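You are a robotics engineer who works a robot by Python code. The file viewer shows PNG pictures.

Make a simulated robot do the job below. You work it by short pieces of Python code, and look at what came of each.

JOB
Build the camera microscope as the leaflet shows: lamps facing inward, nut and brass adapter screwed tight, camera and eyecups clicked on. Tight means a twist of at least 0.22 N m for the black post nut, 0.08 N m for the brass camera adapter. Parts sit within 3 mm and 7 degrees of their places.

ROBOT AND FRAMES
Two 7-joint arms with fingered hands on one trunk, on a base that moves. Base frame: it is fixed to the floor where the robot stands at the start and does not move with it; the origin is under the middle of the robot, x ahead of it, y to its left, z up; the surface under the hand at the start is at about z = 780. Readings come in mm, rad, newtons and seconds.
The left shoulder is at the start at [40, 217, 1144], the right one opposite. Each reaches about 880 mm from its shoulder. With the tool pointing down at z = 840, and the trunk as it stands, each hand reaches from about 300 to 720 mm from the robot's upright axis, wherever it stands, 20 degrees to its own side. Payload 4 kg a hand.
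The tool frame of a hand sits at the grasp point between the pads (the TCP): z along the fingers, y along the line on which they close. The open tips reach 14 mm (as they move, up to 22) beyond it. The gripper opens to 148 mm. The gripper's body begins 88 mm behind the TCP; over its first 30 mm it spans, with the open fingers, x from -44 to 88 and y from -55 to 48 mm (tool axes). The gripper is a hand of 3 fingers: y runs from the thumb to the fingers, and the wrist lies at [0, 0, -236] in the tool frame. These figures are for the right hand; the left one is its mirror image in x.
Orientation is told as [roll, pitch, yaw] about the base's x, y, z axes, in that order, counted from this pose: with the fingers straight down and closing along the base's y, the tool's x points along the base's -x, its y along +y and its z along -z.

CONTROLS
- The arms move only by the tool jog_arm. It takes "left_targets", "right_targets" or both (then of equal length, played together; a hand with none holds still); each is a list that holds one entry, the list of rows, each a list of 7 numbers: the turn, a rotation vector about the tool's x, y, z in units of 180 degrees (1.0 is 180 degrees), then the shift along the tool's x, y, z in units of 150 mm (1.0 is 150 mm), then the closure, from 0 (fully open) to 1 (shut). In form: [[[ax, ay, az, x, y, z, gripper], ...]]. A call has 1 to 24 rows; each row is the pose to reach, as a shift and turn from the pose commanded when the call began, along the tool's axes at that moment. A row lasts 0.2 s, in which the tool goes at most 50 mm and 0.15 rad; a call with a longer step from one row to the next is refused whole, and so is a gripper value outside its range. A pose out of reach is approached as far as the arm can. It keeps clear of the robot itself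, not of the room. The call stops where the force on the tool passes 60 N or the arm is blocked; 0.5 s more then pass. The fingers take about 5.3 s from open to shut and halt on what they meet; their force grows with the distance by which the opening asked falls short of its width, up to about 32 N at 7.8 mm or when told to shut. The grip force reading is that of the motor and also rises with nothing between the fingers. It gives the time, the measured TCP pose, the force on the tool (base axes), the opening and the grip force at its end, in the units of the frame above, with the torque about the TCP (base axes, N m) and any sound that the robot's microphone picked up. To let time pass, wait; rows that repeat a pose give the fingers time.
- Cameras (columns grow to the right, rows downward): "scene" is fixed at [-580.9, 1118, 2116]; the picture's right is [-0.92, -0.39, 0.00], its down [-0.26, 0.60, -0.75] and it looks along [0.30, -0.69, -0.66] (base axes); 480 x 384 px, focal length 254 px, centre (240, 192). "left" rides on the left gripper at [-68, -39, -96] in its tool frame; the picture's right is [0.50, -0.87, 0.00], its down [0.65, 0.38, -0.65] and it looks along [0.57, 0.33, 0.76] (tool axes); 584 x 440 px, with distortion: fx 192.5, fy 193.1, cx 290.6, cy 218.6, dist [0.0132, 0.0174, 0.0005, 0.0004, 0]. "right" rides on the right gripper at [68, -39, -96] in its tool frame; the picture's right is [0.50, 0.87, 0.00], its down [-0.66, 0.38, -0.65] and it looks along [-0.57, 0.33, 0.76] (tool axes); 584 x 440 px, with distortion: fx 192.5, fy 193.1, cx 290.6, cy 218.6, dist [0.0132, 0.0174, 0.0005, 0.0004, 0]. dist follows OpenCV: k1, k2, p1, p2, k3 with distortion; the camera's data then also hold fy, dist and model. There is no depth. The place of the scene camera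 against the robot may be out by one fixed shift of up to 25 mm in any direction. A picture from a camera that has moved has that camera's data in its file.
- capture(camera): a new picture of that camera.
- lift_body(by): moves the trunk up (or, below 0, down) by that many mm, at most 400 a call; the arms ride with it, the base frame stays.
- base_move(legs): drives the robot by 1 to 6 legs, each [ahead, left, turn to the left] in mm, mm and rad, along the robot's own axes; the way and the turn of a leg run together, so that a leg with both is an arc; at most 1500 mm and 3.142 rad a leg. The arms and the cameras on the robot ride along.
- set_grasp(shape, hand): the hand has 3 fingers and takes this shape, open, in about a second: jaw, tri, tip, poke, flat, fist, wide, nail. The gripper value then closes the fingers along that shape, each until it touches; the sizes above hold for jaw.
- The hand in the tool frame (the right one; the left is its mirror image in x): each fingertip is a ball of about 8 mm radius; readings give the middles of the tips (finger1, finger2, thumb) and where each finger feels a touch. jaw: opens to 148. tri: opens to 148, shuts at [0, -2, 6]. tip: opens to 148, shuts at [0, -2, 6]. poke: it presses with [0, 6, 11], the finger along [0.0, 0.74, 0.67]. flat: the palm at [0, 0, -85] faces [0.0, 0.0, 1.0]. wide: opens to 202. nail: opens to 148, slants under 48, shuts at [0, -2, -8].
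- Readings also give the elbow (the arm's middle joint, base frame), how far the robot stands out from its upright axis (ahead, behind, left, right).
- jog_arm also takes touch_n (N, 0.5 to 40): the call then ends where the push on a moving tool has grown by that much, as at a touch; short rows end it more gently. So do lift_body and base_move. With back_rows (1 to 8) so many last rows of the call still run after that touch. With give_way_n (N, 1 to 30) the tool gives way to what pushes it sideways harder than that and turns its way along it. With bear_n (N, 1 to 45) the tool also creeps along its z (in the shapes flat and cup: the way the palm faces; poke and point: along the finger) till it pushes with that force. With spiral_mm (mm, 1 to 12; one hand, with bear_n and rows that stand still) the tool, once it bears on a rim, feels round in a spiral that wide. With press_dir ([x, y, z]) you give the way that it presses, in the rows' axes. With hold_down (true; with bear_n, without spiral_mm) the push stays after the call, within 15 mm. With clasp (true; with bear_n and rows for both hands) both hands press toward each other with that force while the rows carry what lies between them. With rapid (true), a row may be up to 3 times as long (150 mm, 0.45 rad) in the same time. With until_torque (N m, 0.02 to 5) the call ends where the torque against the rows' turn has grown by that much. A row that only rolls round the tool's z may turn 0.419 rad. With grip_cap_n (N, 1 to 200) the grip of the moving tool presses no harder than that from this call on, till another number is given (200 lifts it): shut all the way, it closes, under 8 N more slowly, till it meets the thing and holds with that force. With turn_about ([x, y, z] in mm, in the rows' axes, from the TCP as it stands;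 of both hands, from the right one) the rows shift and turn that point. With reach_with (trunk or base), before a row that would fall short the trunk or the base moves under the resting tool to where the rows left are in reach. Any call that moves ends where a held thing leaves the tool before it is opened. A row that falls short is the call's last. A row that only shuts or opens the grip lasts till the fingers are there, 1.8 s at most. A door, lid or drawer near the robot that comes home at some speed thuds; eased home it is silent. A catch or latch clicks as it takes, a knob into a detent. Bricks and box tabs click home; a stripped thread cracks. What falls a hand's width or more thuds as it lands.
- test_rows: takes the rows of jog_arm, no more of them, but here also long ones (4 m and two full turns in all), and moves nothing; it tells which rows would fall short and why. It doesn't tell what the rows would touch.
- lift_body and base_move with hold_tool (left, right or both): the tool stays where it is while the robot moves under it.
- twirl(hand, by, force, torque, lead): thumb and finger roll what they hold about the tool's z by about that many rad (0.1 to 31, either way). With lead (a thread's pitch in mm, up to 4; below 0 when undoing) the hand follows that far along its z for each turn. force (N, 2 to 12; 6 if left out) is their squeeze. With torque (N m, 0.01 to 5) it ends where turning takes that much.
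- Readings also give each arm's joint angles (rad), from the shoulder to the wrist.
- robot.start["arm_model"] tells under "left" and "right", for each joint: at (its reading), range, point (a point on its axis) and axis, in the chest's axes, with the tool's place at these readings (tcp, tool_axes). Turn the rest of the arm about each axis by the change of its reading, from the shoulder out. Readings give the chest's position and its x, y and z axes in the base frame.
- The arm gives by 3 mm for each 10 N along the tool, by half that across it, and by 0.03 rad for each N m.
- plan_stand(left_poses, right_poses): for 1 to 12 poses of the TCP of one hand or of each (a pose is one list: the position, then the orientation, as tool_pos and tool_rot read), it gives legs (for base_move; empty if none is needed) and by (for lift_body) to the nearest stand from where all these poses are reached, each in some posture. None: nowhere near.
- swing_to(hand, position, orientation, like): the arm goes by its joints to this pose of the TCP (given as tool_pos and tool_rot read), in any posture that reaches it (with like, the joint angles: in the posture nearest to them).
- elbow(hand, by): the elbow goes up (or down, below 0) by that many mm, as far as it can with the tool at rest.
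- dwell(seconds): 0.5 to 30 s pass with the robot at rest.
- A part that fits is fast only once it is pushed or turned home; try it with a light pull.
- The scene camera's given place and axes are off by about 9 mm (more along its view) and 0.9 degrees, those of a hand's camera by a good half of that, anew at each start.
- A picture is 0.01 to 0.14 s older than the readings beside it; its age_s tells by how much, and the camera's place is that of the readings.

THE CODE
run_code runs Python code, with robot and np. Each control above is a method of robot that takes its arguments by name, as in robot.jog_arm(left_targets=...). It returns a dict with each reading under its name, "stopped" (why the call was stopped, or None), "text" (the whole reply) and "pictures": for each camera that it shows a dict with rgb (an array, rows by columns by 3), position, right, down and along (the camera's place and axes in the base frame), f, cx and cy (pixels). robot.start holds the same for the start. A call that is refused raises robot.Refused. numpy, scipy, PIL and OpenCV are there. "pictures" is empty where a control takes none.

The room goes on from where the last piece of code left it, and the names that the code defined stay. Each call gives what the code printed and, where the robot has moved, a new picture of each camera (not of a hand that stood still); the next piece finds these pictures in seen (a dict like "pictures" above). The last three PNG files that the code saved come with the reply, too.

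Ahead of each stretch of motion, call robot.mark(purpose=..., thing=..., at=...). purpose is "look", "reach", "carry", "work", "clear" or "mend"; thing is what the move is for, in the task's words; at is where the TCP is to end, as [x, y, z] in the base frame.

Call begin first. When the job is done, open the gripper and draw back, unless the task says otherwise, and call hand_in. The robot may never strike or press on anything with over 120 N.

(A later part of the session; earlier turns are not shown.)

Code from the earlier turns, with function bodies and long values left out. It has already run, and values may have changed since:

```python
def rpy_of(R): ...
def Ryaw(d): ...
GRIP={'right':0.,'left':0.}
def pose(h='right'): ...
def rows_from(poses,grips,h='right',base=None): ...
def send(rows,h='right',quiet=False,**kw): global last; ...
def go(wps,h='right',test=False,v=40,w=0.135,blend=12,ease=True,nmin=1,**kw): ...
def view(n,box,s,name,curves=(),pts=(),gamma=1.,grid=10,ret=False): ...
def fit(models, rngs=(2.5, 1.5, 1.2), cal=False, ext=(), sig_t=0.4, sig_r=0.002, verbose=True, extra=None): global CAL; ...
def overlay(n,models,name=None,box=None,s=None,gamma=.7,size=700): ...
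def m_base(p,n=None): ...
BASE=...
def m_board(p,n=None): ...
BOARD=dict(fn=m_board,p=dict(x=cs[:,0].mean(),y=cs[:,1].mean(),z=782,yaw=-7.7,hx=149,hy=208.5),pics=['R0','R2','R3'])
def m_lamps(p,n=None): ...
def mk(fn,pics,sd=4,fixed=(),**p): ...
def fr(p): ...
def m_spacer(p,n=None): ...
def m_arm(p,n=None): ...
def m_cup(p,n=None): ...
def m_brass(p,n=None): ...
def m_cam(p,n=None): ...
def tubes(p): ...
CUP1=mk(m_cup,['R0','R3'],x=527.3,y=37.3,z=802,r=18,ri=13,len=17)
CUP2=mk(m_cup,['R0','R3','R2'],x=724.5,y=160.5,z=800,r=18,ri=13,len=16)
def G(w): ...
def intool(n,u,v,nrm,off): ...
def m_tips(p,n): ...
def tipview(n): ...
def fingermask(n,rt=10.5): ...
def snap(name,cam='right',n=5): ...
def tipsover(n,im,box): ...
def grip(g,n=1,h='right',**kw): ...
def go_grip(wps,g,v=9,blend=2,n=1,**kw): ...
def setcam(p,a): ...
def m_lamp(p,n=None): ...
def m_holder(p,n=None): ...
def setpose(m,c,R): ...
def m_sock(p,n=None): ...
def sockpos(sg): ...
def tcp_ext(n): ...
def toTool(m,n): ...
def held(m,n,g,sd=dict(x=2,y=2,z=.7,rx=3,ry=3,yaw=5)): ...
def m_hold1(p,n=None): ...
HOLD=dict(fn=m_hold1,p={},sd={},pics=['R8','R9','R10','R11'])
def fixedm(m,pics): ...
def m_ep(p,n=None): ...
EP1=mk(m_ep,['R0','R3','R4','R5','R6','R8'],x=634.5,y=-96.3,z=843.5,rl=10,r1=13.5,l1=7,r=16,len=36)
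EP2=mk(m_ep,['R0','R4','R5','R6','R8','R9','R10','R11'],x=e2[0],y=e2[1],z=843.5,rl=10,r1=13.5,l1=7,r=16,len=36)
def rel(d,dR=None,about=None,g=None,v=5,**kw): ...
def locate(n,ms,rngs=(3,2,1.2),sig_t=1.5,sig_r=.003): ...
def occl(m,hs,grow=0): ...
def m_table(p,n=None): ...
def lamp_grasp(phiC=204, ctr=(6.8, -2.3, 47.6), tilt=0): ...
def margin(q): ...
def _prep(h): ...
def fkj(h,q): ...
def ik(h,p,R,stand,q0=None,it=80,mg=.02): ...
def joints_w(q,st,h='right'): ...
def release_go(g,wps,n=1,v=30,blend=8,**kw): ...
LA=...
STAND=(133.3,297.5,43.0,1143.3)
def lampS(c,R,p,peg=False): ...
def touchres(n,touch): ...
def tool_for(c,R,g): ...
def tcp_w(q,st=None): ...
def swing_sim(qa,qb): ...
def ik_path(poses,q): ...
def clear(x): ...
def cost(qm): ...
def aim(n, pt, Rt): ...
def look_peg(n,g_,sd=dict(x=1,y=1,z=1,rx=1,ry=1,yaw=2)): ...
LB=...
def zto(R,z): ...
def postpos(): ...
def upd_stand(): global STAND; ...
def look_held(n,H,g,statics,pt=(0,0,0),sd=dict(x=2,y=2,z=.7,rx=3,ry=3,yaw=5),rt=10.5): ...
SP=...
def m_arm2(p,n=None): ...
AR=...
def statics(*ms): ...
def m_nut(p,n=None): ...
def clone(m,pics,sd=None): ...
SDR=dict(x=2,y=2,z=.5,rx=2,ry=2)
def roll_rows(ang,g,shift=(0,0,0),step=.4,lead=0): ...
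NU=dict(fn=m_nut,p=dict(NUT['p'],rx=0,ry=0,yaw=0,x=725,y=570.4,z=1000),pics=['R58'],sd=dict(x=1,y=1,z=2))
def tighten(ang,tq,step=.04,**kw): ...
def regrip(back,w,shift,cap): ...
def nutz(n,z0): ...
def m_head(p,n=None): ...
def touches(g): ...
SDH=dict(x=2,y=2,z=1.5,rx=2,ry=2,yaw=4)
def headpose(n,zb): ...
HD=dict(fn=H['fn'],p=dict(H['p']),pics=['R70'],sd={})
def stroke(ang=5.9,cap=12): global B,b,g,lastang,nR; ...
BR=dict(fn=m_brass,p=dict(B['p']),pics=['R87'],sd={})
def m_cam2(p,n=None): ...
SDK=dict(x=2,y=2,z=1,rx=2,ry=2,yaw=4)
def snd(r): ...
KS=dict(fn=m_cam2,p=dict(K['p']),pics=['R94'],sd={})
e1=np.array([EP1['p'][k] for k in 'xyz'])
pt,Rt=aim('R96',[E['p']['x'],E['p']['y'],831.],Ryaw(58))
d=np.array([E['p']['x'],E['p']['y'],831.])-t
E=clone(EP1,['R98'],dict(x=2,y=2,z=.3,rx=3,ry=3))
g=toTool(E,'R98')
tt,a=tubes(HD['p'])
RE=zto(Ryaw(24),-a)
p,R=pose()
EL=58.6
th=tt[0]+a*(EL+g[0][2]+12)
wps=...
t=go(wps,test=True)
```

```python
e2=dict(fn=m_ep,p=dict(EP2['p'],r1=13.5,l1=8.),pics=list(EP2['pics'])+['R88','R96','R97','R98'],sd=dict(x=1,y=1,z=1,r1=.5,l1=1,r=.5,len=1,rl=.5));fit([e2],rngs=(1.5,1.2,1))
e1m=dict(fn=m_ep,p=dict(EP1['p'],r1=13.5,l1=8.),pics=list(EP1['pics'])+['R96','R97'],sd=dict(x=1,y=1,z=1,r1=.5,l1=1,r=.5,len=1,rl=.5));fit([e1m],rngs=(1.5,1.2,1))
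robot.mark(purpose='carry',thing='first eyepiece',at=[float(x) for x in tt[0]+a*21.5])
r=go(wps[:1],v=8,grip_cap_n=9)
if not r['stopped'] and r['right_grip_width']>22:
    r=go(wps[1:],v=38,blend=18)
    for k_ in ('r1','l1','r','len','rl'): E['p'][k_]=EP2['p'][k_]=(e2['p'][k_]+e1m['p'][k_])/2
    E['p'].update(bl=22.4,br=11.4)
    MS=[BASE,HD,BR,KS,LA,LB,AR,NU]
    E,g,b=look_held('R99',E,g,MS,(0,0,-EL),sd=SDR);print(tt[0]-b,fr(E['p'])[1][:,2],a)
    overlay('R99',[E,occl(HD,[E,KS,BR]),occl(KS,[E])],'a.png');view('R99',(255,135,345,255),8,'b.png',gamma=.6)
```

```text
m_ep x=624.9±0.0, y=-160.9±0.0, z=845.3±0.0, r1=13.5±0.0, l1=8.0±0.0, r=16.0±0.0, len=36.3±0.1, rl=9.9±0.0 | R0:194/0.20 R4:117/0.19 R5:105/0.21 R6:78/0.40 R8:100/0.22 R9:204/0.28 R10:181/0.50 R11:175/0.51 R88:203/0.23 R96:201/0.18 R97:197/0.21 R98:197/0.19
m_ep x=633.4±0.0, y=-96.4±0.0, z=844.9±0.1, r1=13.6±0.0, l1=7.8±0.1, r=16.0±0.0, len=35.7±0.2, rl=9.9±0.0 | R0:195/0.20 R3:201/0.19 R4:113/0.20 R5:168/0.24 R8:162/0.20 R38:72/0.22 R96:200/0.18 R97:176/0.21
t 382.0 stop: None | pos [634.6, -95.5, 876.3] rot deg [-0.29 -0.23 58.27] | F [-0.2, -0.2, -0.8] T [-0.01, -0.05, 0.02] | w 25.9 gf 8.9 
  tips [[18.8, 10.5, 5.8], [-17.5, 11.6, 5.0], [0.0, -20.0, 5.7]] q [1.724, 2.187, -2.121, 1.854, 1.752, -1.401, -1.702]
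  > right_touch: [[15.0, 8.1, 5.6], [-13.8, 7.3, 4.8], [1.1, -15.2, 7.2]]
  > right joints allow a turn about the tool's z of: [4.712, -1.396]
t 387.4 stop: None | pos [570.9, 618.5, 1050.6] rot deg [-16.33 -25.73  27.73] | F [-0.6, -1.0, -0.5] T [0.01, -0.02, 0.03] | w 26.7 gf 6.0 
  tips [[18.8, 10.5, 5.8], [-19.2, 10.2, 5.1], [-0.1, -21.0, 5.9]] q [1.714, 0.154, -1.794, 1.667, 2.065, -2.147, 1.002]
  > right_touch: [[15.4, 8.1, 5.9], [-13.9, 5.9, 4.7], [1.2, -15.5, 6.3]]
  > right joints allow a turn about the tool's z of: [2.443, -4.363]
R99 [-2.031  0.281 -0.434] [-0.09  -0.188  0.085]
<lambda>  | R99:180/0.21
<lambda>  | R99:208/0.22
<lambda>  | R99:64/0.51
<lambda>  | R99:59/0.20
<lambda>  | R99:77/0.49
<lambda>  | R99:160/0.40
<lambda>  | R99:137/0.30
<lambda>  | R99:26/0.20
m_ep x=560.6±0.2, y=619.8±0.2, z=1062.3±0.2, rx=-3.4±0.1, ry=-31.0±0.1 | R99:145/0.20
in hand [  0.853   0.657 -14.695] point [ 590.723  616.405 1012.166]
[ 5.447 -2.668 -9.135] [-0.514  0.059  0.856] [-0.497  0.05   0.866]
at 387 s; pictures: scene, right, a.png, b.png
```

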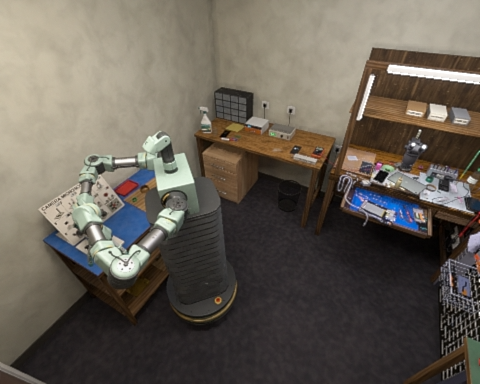

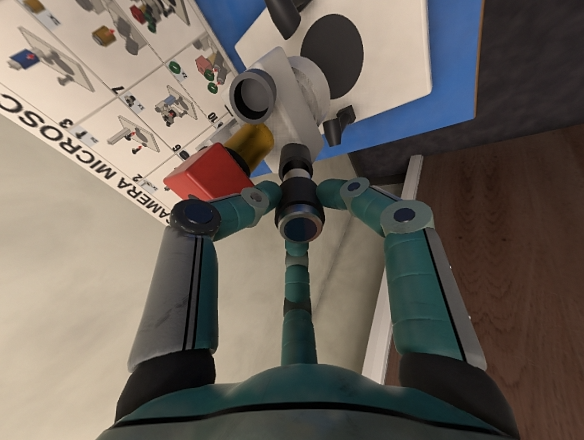

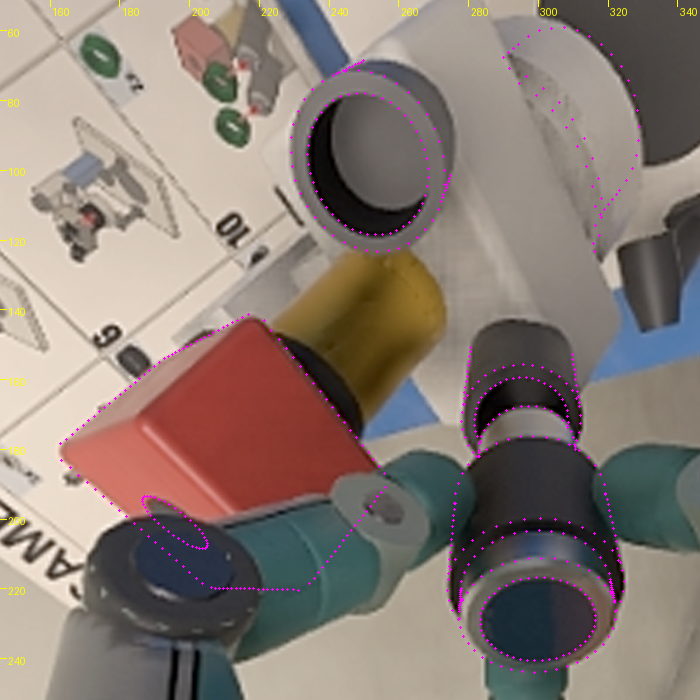

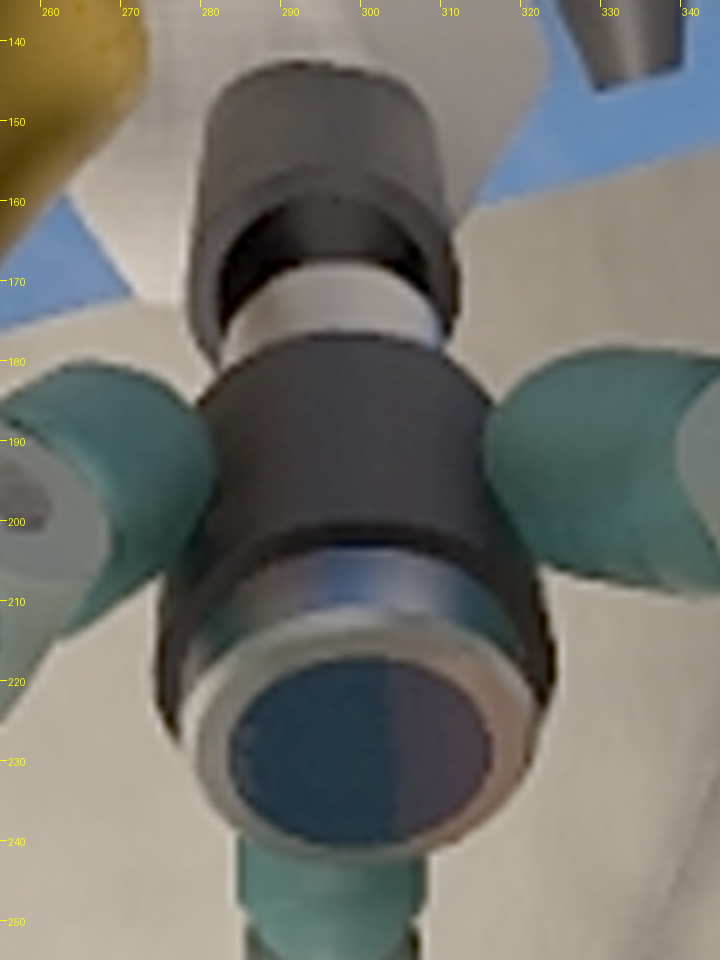

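```python
def lineup(n,M,mouth,a,Lg,s):
    # reading-frame pose that puts the held thing's lower end s mm before the mouth, along a
    c,Rm,L=fr(M['p']);Rn=zto(Rm,a);t,Rt=tool_for(mouth+a*(Lg+s),Rn,g);return aim(n,t,Rt)
def offs(mouth,b,M):
    d=mouth-b;s=d@a;print('before mouth %.1f'%-s,'lateral',d-s*a,'tilt deg',np.degrees(np.cross(fr(M['p'])[1][:,2],a)));return d-s*a,-s
p1,R1=lineup('R99',E,tt[0],a,EL,2.)
r=go([(p1,R1,None)],v=3,touch_n=4)
E,g,b=look_held('R100',E,g,MS,(0,0,-EL),sd=SDR);d,s=offs(tt[0],b,E)
overlay('R100',[E,occl(HD,[E,KS,BR])],'a.png',box=(255,135,345,225))
```

```text
t 389.7 stop: None | pos [574.7, 613.6, 1042.7] rot deg [-15.3  -25.1   27.39] | F [0.2, -0.2, 0.2] T [-0.02, 0.0, 0.01] | w 26.5 gf 6.0 
  tips [[18.8, 10.5, 5.8], [-19.2, 10.2, 5.1], [-0.1, -21.0, 5.9]] q [1.693, 0.18, -1.785, 1.681, 2.035, -2.129, 0.986]
  > right_touch: [[15.6, 8.5, 6.5], [-13.3, 6.8, 5.0], [1.1, -15.6, 5.8]]
  > right joints allow a turn about the tool's z of: [2.443, -4.363]
R100 [-0.873  1.387 -0.371] [-0.095 -0.181  0.031]
<lambda>  | R100:184/0.21
<lambda>  | R100:184/0.20
<lambda>  | R100:52/0.45
<lambda>  | R100:52/0.21
<lambda>  | R100:83/0.60
<lambda>  | R100:152/0.31
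<lambda>  | R100:133/0.30
<lambda>  | R100:35/0.20
m_ep x=565.7±0.2, y=615.9±0.2, z=1054.6±0.2, rx=-2.7±0.1, ry=-30.0±0.1 | R100:144/0.20
in hand [  0.869   0.692 -14.659] point [ 594.997  613.203 1003.869]
before mouth 1.3 lateral [0.536 0.598 0.273] tilt deg [-0.155  0.132 -0.096]
at 390 s; pictures: scene, right, a.png
```

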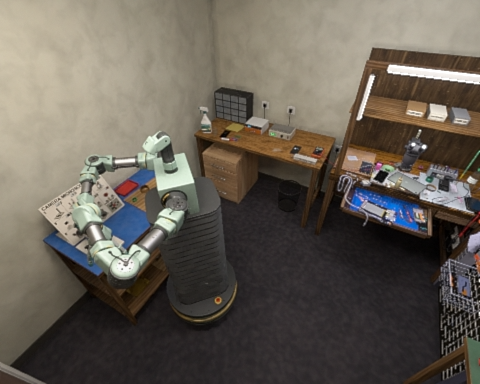

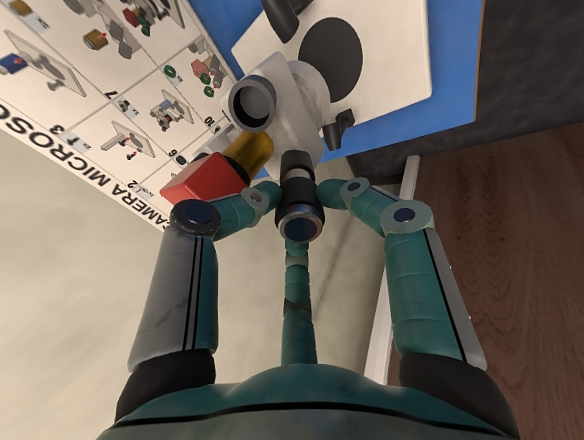

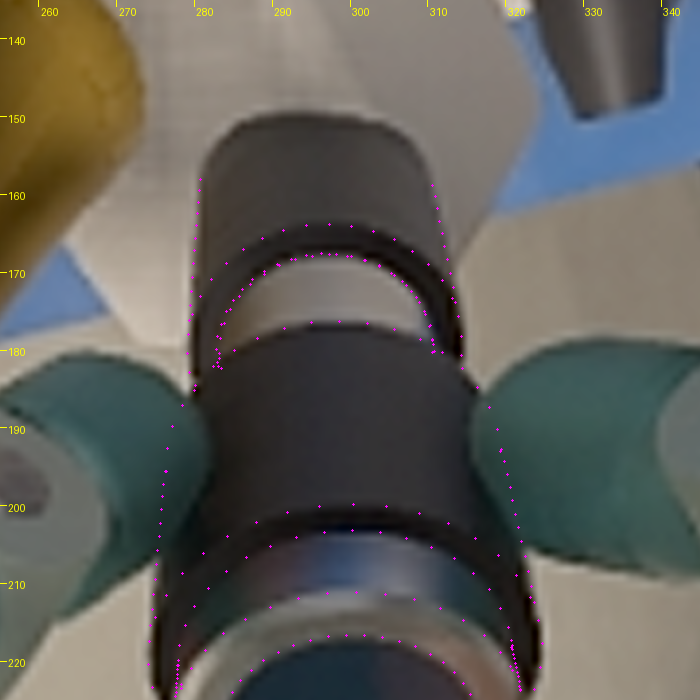

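```python
p,R=pose()
r=go([(p+d*.8-a*.6,R,None),(p+d*.8-a*(s+22.6+2.5),R,None)],v=2.5,blend=.5,touch_n=4);snd(r)
E,g,b=look_held('R101',E,g,MS,(0,0,-EL),sd=SDR);d,s=offs(tt[0],b,E)
overlay('R101',[E,occl(HD,[E,KS,BR])],'a.png',box=(235,135,355,255))
```

```text
t 392.5 stop: None | pos [586.3, 612.7, 1021.1] rot deg [-15.3  -25.1   27.39] | F [-0.8, 0.0, 1.2] T [-0.03, 0.0, -0.05] | w 26.1 gf 6.6 
  tips [[18.8, 10.5, 5.8], [-18.7, 10.5, 5.4], [-0.1, -21.0, 5.9]] q [1.642, 0.199, -1.787, 1.662, 1.967, -2.11, 0.951]
  > right_touch: [[15.3, 8.4, 6.1], [-14.0, 6.3, 5.1], [0.1, -15.0, 6.3]]
  > right joints allow a turn about the tool's z of: [2.269, -4.189]
[]
R101 [ 0.433  1.866 -0.066] [-0.209 -0.09  -0.31 ]
<lambda>  | R101:184/0.37
<lambda>  | R101:149/0.18
<lambda>  | R101:35/0.43
<lambda>  | R101:64/0.32
<lambda>  | R101:68/0.45
<lambda>  | R101:146/0.32
<lambda>  | R101:113/0.28
<lambda>  | R101:34/0.39
m_ep x=578.6±0.2, y=615.6±0.2, z=1033.4±0.2, rx=-2.8±0.4, ry=-30.3±0.4 | R101:118/0.19
in hand [  0.957   0.692 -14.772] point [608.107 612.736 982.828]
before mouth -23.5 lateral [-0.263 -0.173 -0.141] tilt deg [-0.072  0.479 -0.069]
at 393 s; pictures: scene, right, a.png
```

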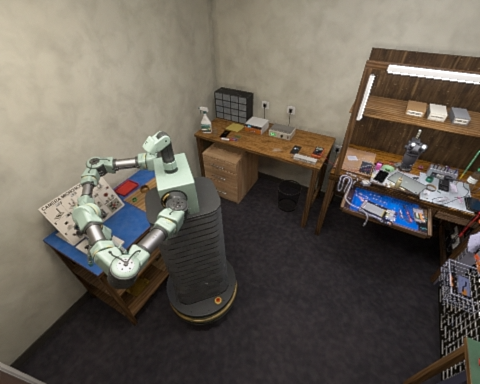

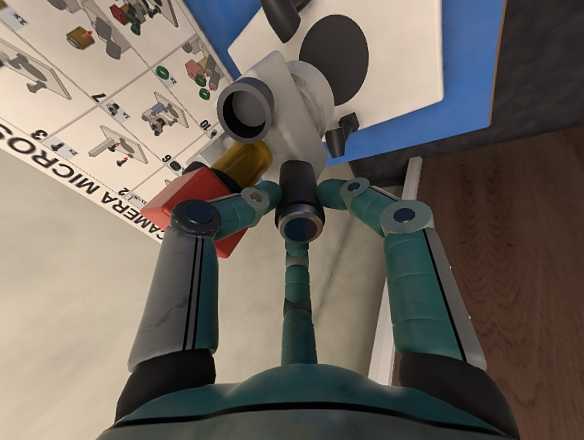

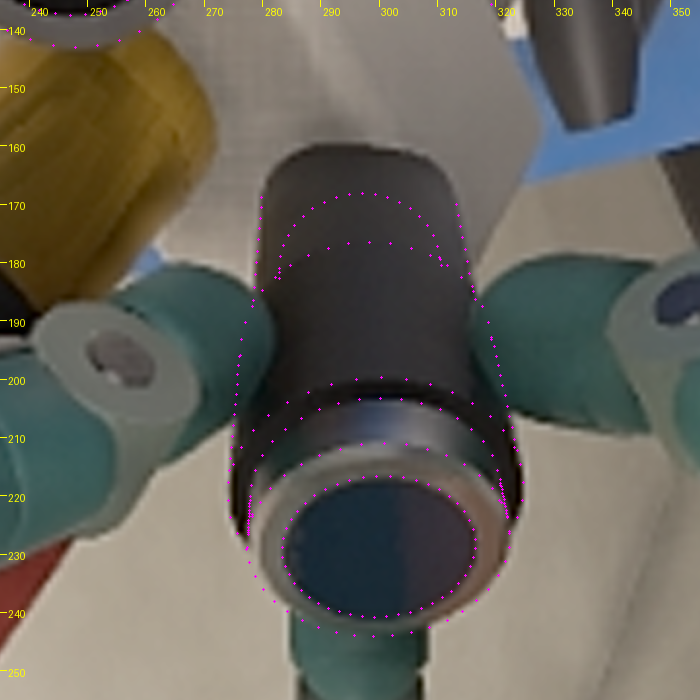

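```python
def seated(M,c,a,n):
    m=dict(fn=M['fn'],p=dict(M['p']),pics=[n],sd={});m['p'].pop('bl',None);setpose(m,np.array(c),zto(np.eye(3),a));return m
EA=seated(E,tt[0]+a*35.8,a,'R101');MS=MS+[EA]
p,R=pose();e2p=np.array([EP2['p'][k] for k in 'xyz'])
wps=[(p+a*50,R,G(42)),([610,400,1085],zto(Ryaw(32),-a+[0,0,-.7]),G(52)),([660,60,960],Ryaw(46),G(52)),([e2p[0],e2p[1],876],Ryaw(48),G(52))]
t=go(wps,test=True)
if 'every row' in t['text']:
    robot.mark(purpose='clear',thing='first eyepiece',at=[float(x) for x in wps[0][0]])
    r=release_go(G(42),wps[:1],v=12);snd(r)
    snap('R102')
    if not r['stopped']:
        robot.mark(purpose='reach',thing='second eyepiece',at=[float(e2p[0]),float(e2p[1]),831.])
        r=go(wps[1:],v=40,blend=25)
        snap('R103')
    locate('R102',[occl(m,[o for o in MS if o is not m and o is not BASE]) for m in MS if m is not EA])
    k=clone(EA,['R102'],dict(x=2,y=2,z=2,rx=2,ry=2));fit([k],rngs=(3,2,1.2));print(fr(k['p'])[0]-fr(EA['p'])[0])
    overlay('R102',[EA,occl(HD,[EA,KS,BR]),KS],'a.png')
    locate('R103',[EP2,CUP1,CUP2,BOARD,HOLD])
    E=clone(EP2,['R103'],dict(x=2,y=2,z=.3));fit([E],rngs=(3,2,1.2));print(tcp_ext('R103')[0])
```

```text
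24 rows: every row is in reach
right fingertips at the last pose, as now bent (base frame): [[606.0, -167.0, 868.0], [631.0, -139.0, 869.0], [642.0, -175.0, 868.0]]
t 395.4 stop: None | pos [563.8, 616.8, 1064.4] rot deg [-15.3  -25.1   27.39] | F [0.3, 0.2, 0.0] T [0.0, 0.02, 0.02] | w 41.2 gf 0.0 
  tips [[24.8, 14.9, 5.8], [-25.1, 14.0, 5.8], [0.7, -29.4, 5.3]] q [1.747, 0.157, -1.784, 1.686, 2.103, -2.143, 1.009]
  > right joints allow a turn about the tool's z of: [2.443, -4.363]
[]
camera place differs by [-1.532 -2.072 -0.344]
t 401.2 stop: None | pos [622.3, -162.5, 873.1] rot deg [ 0.29  0.29 48.01] | F [-0.7, 0.1, -0.1] T [-0.02, 0.03, 0.02] | w 51.2 gf 0.0 
  tips [[28.4, 16.9, 6.4], [-30.1, 17.8, 5.7], [0.3, -34.1, 5.8]] q [1.656, 2.229, -2.096, 1.684, 1.834, -1.333, -1.787]
  > right joints allow a turn about the tool's z of: [5.76, -1.222]
R102 [-1.403  1.987 -1.412] [-0.229 -0.246 -0.276]
<lambda>  | R102:194/0.35
<lambda>  | R102:149/0.22
<lambda>  | R102:62/0.35
<lambda>  | R102:58/0.29
<lambda>  | R102:90/0.46
<lambda>  | R102:156/0.37
<lambda>  | R102:148/0.27
<lambda>  | R102:26/0.59
m_ep x=577.3±0.3, y=615.6±0.1, z=1033.6±0.2, rx=-2.8±0.3, ry=-30.4±0.3 | R102:195/0.13
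[-1.087  0.104 -0.419]
R103 [-0.026 -0.23   0.004] [-0.055  0.178  0.035]
m_ep  | R103:193/0.17
m_cup  | R103:123/0.12
m_cup  | R103:70/0.21
m_board  | R103:97/0.10
m_hold1  | R103:95/0.68
m_ep x=624.9±0.0, y=-160.9±0.1, z=845.3±0.2 | R103:194/0.18
[ 622.274 -162.73   873.104]
at 401 s; pictures: scene, right, a.png
```

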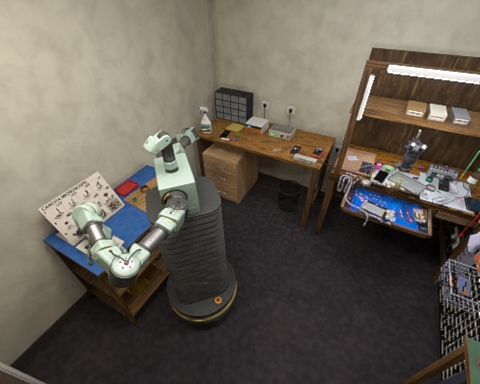

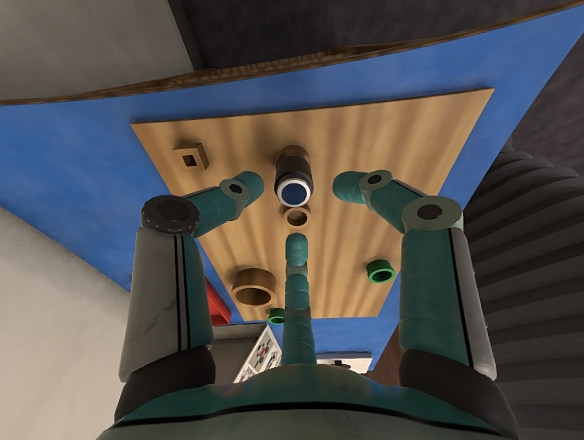

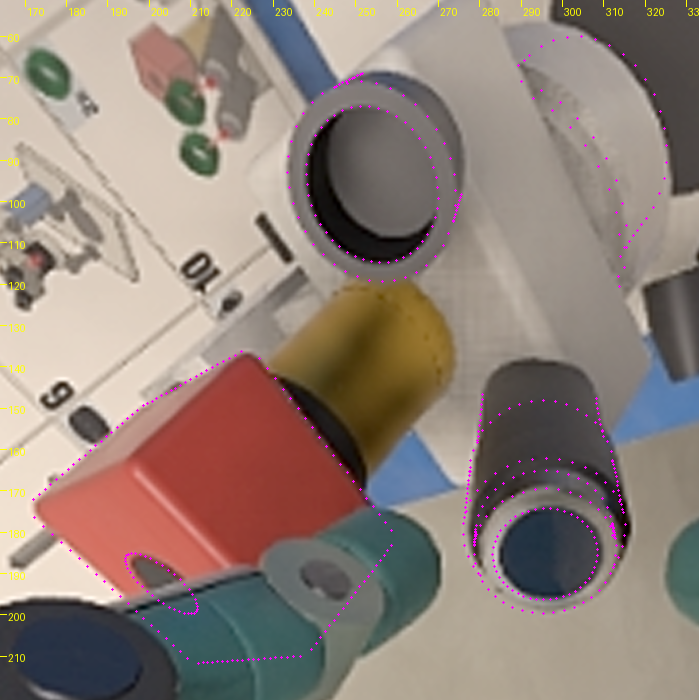

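```python
pt,Rt=aim('R103',[E['p']['x'],E['p']['y']-2.,831.],Ryaw(48))
r=go([(pt+[0,0,22],Rt,G(44)),(pt,Rt,G(44))],v=10,blend=4)
snap('R104');locate('R104',[EP2,CUP1,CUP2,BOARD,HOLD]);E=clone(EP2,['R104'],dict(x=2,y=2,z=.3));fit([E],rngs=(3,2,1.2));t=tcp_ext('R104')[0];print(t)
d=np.array([E['p']['x'],E['p']['y'],831.])-t;print(d)
if np.linalg.norm(d)<4.5:
    p,R=pose();gs=[GRIP['right'],1,1] if np.linalg.norm(d)>2 else [1,1]
    r=send(rows_from([(p+d*.85,R)]*len(gs),gs),grip_cap_n=7.5)
    snap('R105');locate('R105',[EP2,CUP1,CUP2,BOARD,HOLD]);E=clone(EP2,['R105'],dict(x=2,y=2,z=.3,rx=3,ry=3));E['p'].update(rx=0,ry=0,yaw=0);fit([E],rngs=(3,2,1.2));g=toTool(E,'R105');print(g)
    overlay('R105',[E],'a.png')
p,R=pose()
th=tt[1]+a*(EL+g[0][2]+10)
wps=[(p+[0,0,45],R,None),([655,70,990],Ryaw(44),None),([605,360,1095],zto(Ryaw(32),-a+[0,0,-.7]),None),(th+a*45,RE,None),(th,RE,None)]
t=go(wps,test=True);print(th)
```

```text
t 403.0 stop: None | pos [626.5, -163.3, 832.2] rot deg [ 0.   -0.29 48.01] | F [-0.7, 0.1, -0.4] T [0.01, 0.0, -0.02] | w 44.4 gf 0.1 
  tips [[26.6, 15.0, 5.1], [-26.3, 14.2, 6.1], [-0.4, -29.5, 6.7]] q [1.758, 2.203, -2.251, 1.604, 1.768, -1.227, -1.841]
  > right joints allow a turn about the tool's z of: [5.76, -1.222]
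R104 [ 0.091  1.396 -0.795] [0.094 0.147 0.1  ]
m_ep  | R104:175/0.20
m_cup  | R104:58/0.30
m_cup  | R104:56/0.32
m_board  | R104:78/0.18
m_hold1  | R104:102/0.49
m_ep x=624.9±0.0, y=-160.7±0.1, z=845.1±0.2 | R104:175/0.19
[ 626.591 -161.904  831.405]
[-1.706  1.198 -0.405]
t 404.6 stop: None | pos [625.7, -160.1, 832.2] rot deg [ 0.06 -0.34 48.01] | F [0.4, 0.7, -0.8] T [0.0, -0.01, 0.01] | w 29.3 gf 7.9 
  tips [[20.2, 11.3, 6.4], [-18.0, 10.5, 6.4], [0.2, -22.5, 5.1]] q [1.754, 2.204, -2.253, 1.613, 1.763, -1.223, -1.834]
  > right_mean force: [0.01, 0.45, 0.01]
  > right_touch: [[15.8, 8.5, 5.5], [-11.3, 8.5, 6.5], [0.2, -16.0, 4.6]]
  > right joints allow a turn about the tool's z of: [5.76, -1.222]
R105 [-0.62  -0.686  0.207] [-0.197 -0.147  0.007]
m_ep  | R105:135/0.30
m_cup  | R105:57/0.13
m_cup  | R105:65/0.40
m_board  | R105:79/0.16
m_hold1  | R105:33/0.40
m_ep x=624.8±0.1, y=-161.3±0.2, z=845.8±0.2, rx=-0.1±0.3, ry=-0.5±0.3 | R105:136/0.28
(array([  0.503,  -0.199, -13.441]), array([[-0.669, -0.743, -0.   ],
       [-0.743,  0.669,  0.005],
       [-0.003,  0.004, -1.   ]]))
24 rows: every row is in reach
right fingertips at the last pose, as now bent (base frame): [[546.0, 556.0, 1031.0], [576.0, 571.0, 1048.0], [572.0, 534.0, 1049.0]]
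[ 562.059  554.854 1050.53 ]
at 405 s; pictures: scene, right, a.png
```

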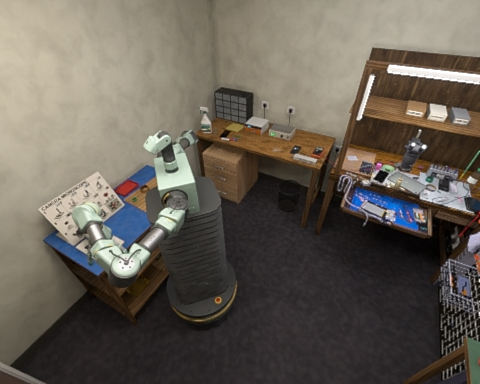

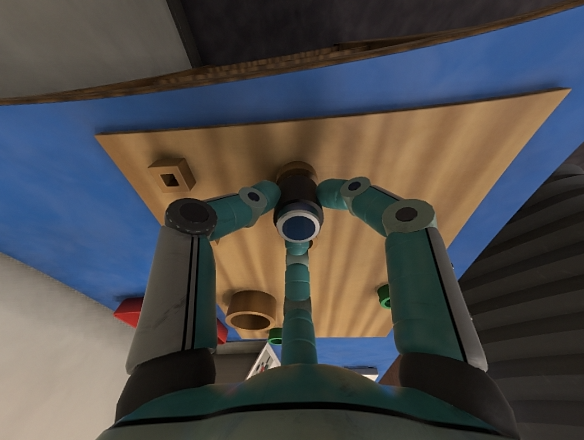

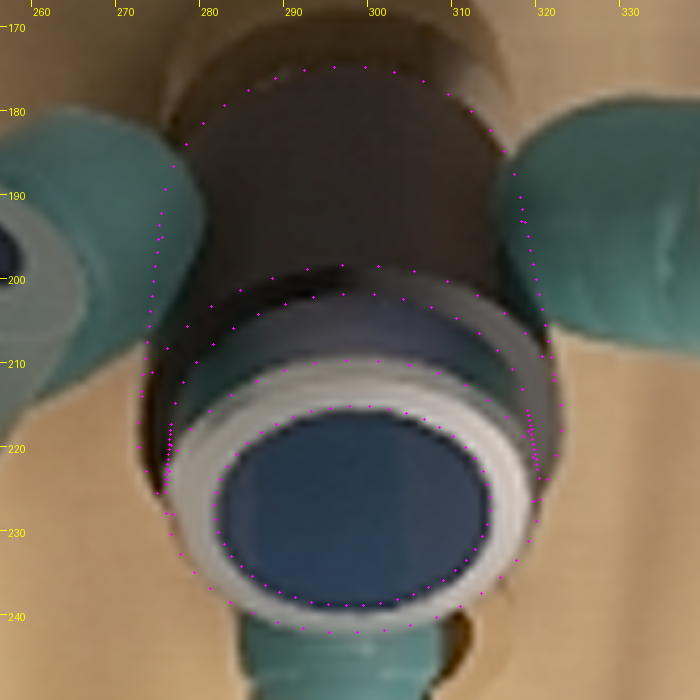

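```python
robot.mark(purpose='carry',thing='second eyepiece',at=[float(x) for x in tt[1]+a*22.5])
r=go(wps[:1],v=9)
if not r['stopped'] and r['right_grip_width']>22:
    r=go(wps[1:],v=38,blend=18)
    E['p'].update(bl=22.4,br=11.4)
    E,g,b=look_held('R106',E,g,MS,(0,0,-EL),sd=SDR);d,s=offs(tt[1],b,E)
    overlay('R106',[E,occl(HD,[E,KS,BR,EA]),occl(KS,[E]),occl(EA,[E])],'a.png')
```

```text
t 406.4 stop: None | pos [624.8, -160.7, 876.7] rot deg [ 0.06 -0.34 48.01] | F [0.1, -0.4, -0.9] T [0.05, 0.01, 0.0] | w 30.0 gf 7.8 
  tips [[19.2, 10.5, 5.0], [-18.0, 10.5, 6.4], [0.2, -22.5, 5.1]] q [1.639, 2.229, -2.086, 1.693, 1.838, -1.311, -1.791]
  > right_touch: [[13.9, 8.3, 4.7], [-13.1, 8.0, 5.5], [0.3, -15.5, 4.9]]
  > right joints allow a turn about the tool's z of: [5.76, -1.222]
t 412.5 stop: None | pos [562.2, 554.7, 1047.4] rot deg [-16.27 -25.61  27.62] | F [-0.7, 0.5, -1.2] T [0.02, 0.02, -0.03] | w 30.0 gf 7.4 
  tips [[19.2, 10.5, 5.0], [-18.0, 10.5, 6.4], [-0.5, -20.8, 5.4]] q [1.669, 0.286, -1.728, 1.943, 2.155, -2.328, 1.251]
  > right_touch: [[13.4, 8.8, 4.8], [-13.0, 8.0, 5.8], [0.4, -15.7, 4.1]]
  > right joints allow a turn about the tool's z of: [2.094, -4.538]
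R106 [-0.694  1.3    1.059] [-0.026 -0.134 -0.096]
<lambda>  | R106:316/0.29
<lambda>  | R106:79/0.74
<lambda>  | R106:7/0.70
<lambda>  | R106:81/0.16
<lambda>  | R106:168/0.30
<lambda>  | R106:114/0.29
<lambda>  | R106:136/0.30
<lambda>  | 
<lambda>  | R106:153/0.23
m_ep x=554.5±0.2, y=556.7±0.1, z=1060.4±0.2, rx=-3.2±0.1, ry=-29.8±0.1 | R106:145/0.20
in hand [  0.115  -0.024 -13.906] point [ 583.562  553.457 1009.669]
before mouth 9.0 lateral [ 1.438 -0.909  0.878] tilt deg [ 0.287 -0.038  0.167]
at 412 s; pictures: scene, right, a.png
```

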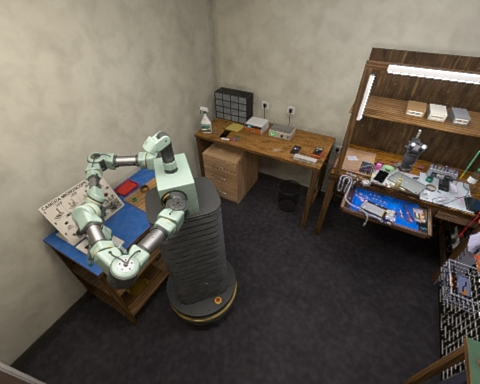

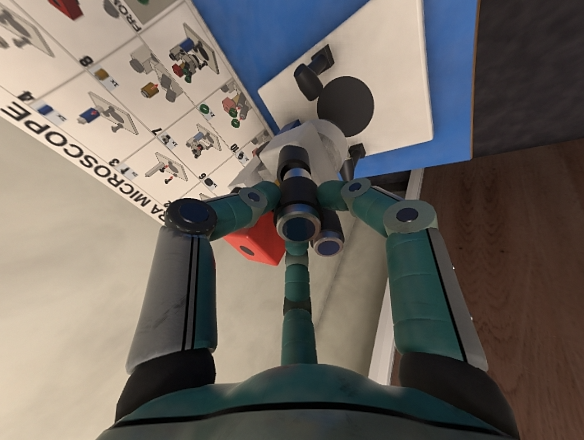

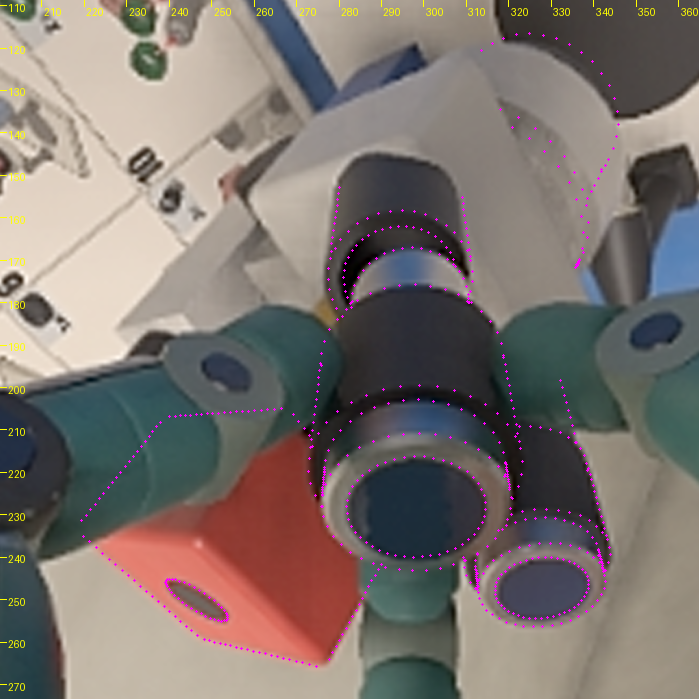

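```python
p,R=pose()
r=go([(p+d*.85-a*(s-2),R,None)],v=3,touch_n=4)
E,g,b=look_held('R107',E,g,MS,(0,0,-EL),sd=SDR);d,s=offs(tt[1],b,E)
overlay('R107',[E,occl(HD,[E,KS,BR])],'a.png',box=(255,135,345,225))
if not r['stopped'] and np.linalg.norm(d)<2:
    p,R=pose()
    r=go([(p+d*.8-a*.6,R,None),(p+d*.8-a*(s+22.6+2.5),R,None)],v=2.5,blend=.5,touch_n=4);snd(r)
    E,g,b=look_held('R108',E,g,MS,(0,0,-EL),sd=SDR);d,s=offs(tt[1],b,E)
    overlay('R108',[E,occl(HD,[E,KS,BR])],'b.png',box=(235,135,355,255))
```

```text
t 413.9 stop: None | pos [567.9, 554.2, 1043.0] rot deg [-16.27 -25.61  27.62] | F [-0.4, 0.3, -0.6] T [-0.03, 0.03, -0.02] | w 30.0 gf 7.3 
  tips [[19.2, 10.5, 5.0], [-18.0, 10.5, 6.4], [0.2, -22.3, 5.8]] q [1.653, 0.297, -1.726, 1.937, 2.135, -2.327, 1.236]
  > right_touch: [[14.1, 7.7, 5.2], [-12.1, 7.8, 6.5], [0.5, -15.7, 5.2]]
  > right joints allow a turn about the tool's z of: [2.094, -4.538]
R107 [-1.021  1.012  0.374] [-0.035 -0.105 -0.048]
<lambda>  | R107:307/0.30
<lambda>  | R107:94/0.57
<lambda>  | R107:18/0.40
<lambda>  | R107:81/0.14
<lambda>  | R107:163/0.34
<lambda>  | R107:103/0.29
<lambda>  | R107:143/0.31
<lambda>  | 
<lambda>  | R107:167/0.18
m_ep x=559.6±0.2, y=555.7±0.1, z=1055.5±0.2, rx=-3.1±0.1, ry=-29.7±0.1 | R107:144/0.20
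in hand [  0.318  -0.239 -14.149] point [ 588.625  552.532 1004.696]
before mouth 2.1 lateral [-0.209 -0.328 -0.101] tilt deg [ 0.171 -0.159  0.107]
t 417.4 stop: stopped in row 13 (right hand): the force on the tool changed by as much as was asked; the commanded pose now lies on the row's line, as far along as the tool got | pos [580.0, 551.8, 1021.7] rot deg [-16.27 -25.61  27.62] | F [-1.6, -0.6, 1.7] T [0.01, 0.0, 0.01] | w 30.1 gf 7.7 
  tips [[19.2, 10.5, 5.0], [-18.0, 10.5, 6.4], [-0.4, -22.0, 4.6]] q [1.578, 0.326, -1.707, 1.918, 2.061, -2.342, 1.204]
  > right_touch: [[14.1, 8.7, 5.3], [-13.4, 7.9, 5.7], [-0.3, -16.6, 5.3]]
  > right joints allow a turn about the tool's z of: [2.094, -4.363]
  > stopped in row 13 (right hand): the force on the tool changed by as much as was asked; the commanded pose now lies on the row's line, as far along as the tool got
[]
R108 [-0.04   1.395  0.303] [-0.005  0.048  0.077]
<lambda>  | R108:288/0.31
<lambda>  | R108:32/0.50
<lambda>  | R108:45/0.37
<lambda>  | R108:110/0.21
<lambda>  | R108:167/0.28
<lambda>  | R108:59/0.53
<lambda>  | R108:114/0.33
<lambda>  | R108:13/0.94
<lambda>  | R108:191/0.21
m_ep x=572.6±0.2, y=553.7±0.2, z=1034.2±0.2, rx=-2.7±0.3, ry=-29.7±0.3 | R108:124/0.20
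in hand [  0.444  -0.119 -14.245] point [601.533 550.932 983.312]
before mouth -22.9 lateral [-0.68   0.023 -0.391] tilt deg [-0.149 -0.188 -0.075]
at 417 s; pictures: scene, right, a.png, b.png
```

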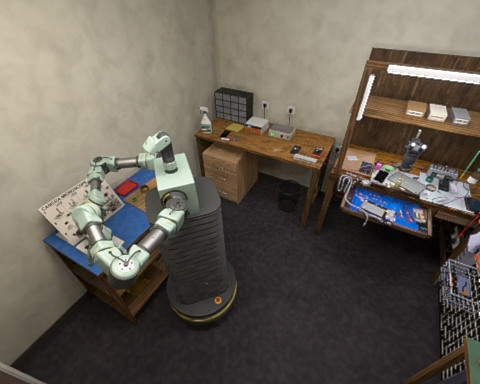

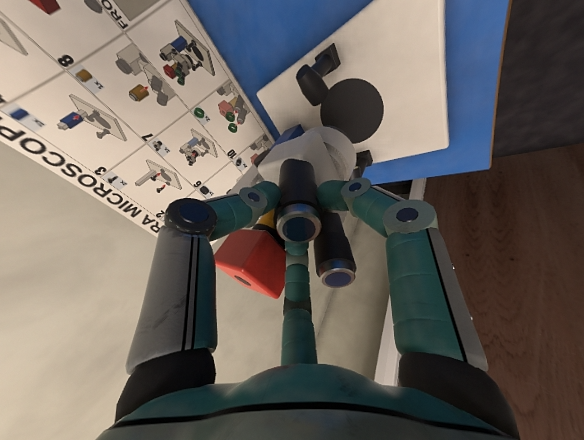

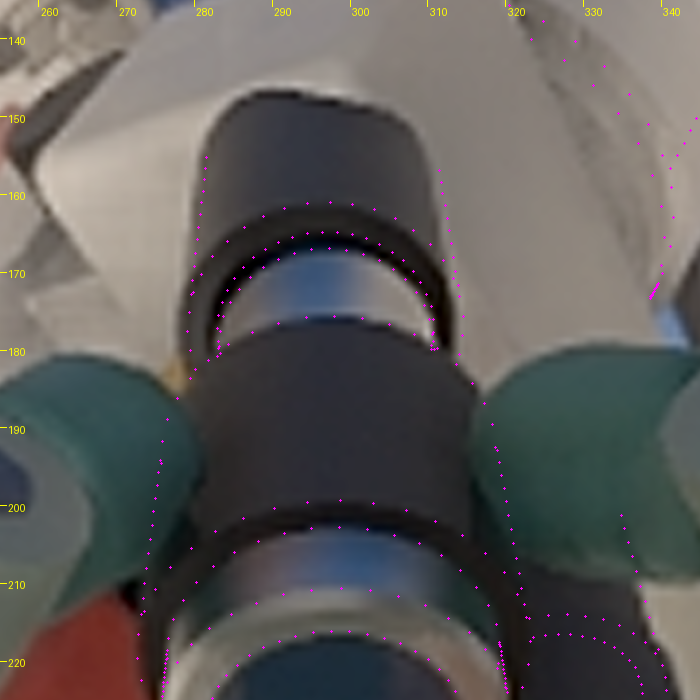

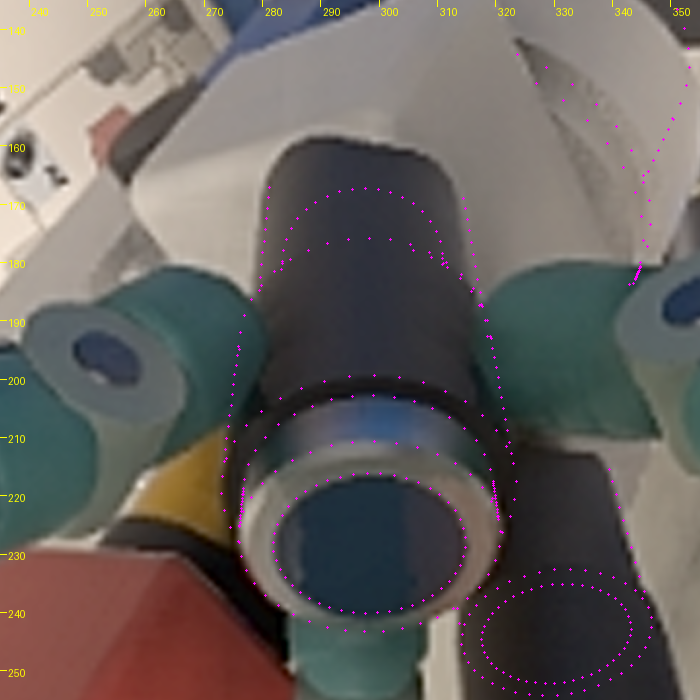

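```python
print(CUP1['p'],CUP2['p'])
view('R73',(222,25,318,132),7,'a.png',gamma=.55)
view('R97',(362,255,408,301),14,'b.png',gamma=.55)
view('R106',(185,75,260,135),11,'c.png',gamma=.8)
p,R=pose();c2=np.array([CUP2['p'][k] for k in 'xyz']);c1=np.array([CUP1['p'][k] for k in 'xyz'])
for c_ in (c1,c2):
    for psi in (30,60,90):
        for z in (803,850): print(c_,psi,z,ik('right',[c_[0],c_[1],z],Ryaw(psi),STAND,[0.379, 1.461, -0.998, 2.058, 1.503, -1.283, -1.149]))
wps=[(p+a*50,R,G(42)),([610,400,1050],zto(Ryaw(30),-a+[0,0,-.7]),G(58)),([712,190,900],Ryaw(36),G(58)),([c2[0],c2[1],838],Ryaw(36),G(58))]
t=go(wps,test=True)
```

```text
{'x': np.float64(528.4055014326399), 'y': np.float64(39.40231994815899), 'z': np.float64(805.222630848926), 'r': np.float64(19.481585364918313), 'ri': np.float64(14.279889684545342), 'len': np.float64(15.881275453337047)} {'x': np.float64(724.6430879069603), 'y': np.float64(163.15746537142905), 'z': np.float64(804.9099294689978), 'r': np.float64(19.347074686789355), 'ri': np.float64(14.241955671918157), 'len': np.float64(15.8319343382096)}
[528.406  39.402 805.223] 30 803 (array([ 0.109,  1.699, -1.394,  2.27 ,  0.693, -0.731,  0.02 ]), np.float64(0.0008485647741979374))
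[528.406  39.402 805.223] 30 850 (array([ 0.199,  1.828, -1.429,  2.378,  0.793, -0.732, -0.053]), np.float64(0.000295891774502402))
[528.406  39.402 805.223] 60 803 (array([ 0.09 ,  1.699, -1.378,  2.27 ,  0.689, -0.729, -0.499]), np.float64(0.0004334673430292902))
[528.406  39.402 805.223] 60 850 (array([ 0.172,  1.829, -1.407,  2.378,  0.782, -0.726, -0.566]), np.float64(0.0002895649942530831))
[528.406  39.402 805.223] 90 803 (array([ 0.078,  1.699, -1.367,  2.27 ,  0.687, -0.727, -1.02 ]), np.float64(0.0002347093829673613))
[528.406  39.402 805.223] 90 850 (array([ 0.157,  1.83 , -1.396,  2.378,  0.776, -0.722, -1.084]), np.float64(0.07560998044915745))
[724.643 163.157 804.91 ] 30 803 (array([ 0.437,  1.337, -0.967,  1.724,  1.619, -1.31 , -0.591]), np.float64(0.0003300818563251647))
[724.643 163.157 804.91 ] 30 850 (array([ 0.486,  1.413, -0.938,  1.815,  1.71 , -1.4  , -0.542]), np.float64(0.0004596891273359257))
[724.643 163.157 804.91 ] 60 803 (array([ 0.438,  1.338, -0.967,  1.724,  1.619, -1.31 , -1.115]), np.float64(0.006598260126934398))
[724.643 163.157 804.91 ] 60 850 (array([ 0.485,  1.413, -0.936,  1.815,  1.71 , -1.401, -1.066]), np.float64(0.005146529432930331))
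[724.643 163.157 804.91 ] 90 803 (array([ 0.439,  1.338, -0.969,  1.724,  1.619, -1.309, -1.639]), np.float64(0.009663622692279389))
[724.643 163.157 804.91 ] 90 850 (array([ 0.485,  1.413, -0.937,  1.815,  1.71 , -1.4  , -1.59 ]), np.float64(0.007754793789991827))
17 rows: every row is in reach
right fingertips at the last pose, as now bent (base frame): [[704.0, 162.0, 831.0], [735.0, 183.0, 830.0], [738.0, 148.0, 831.0]]
at 417 s; pictures: scene, a.png, b.png, c.png
```

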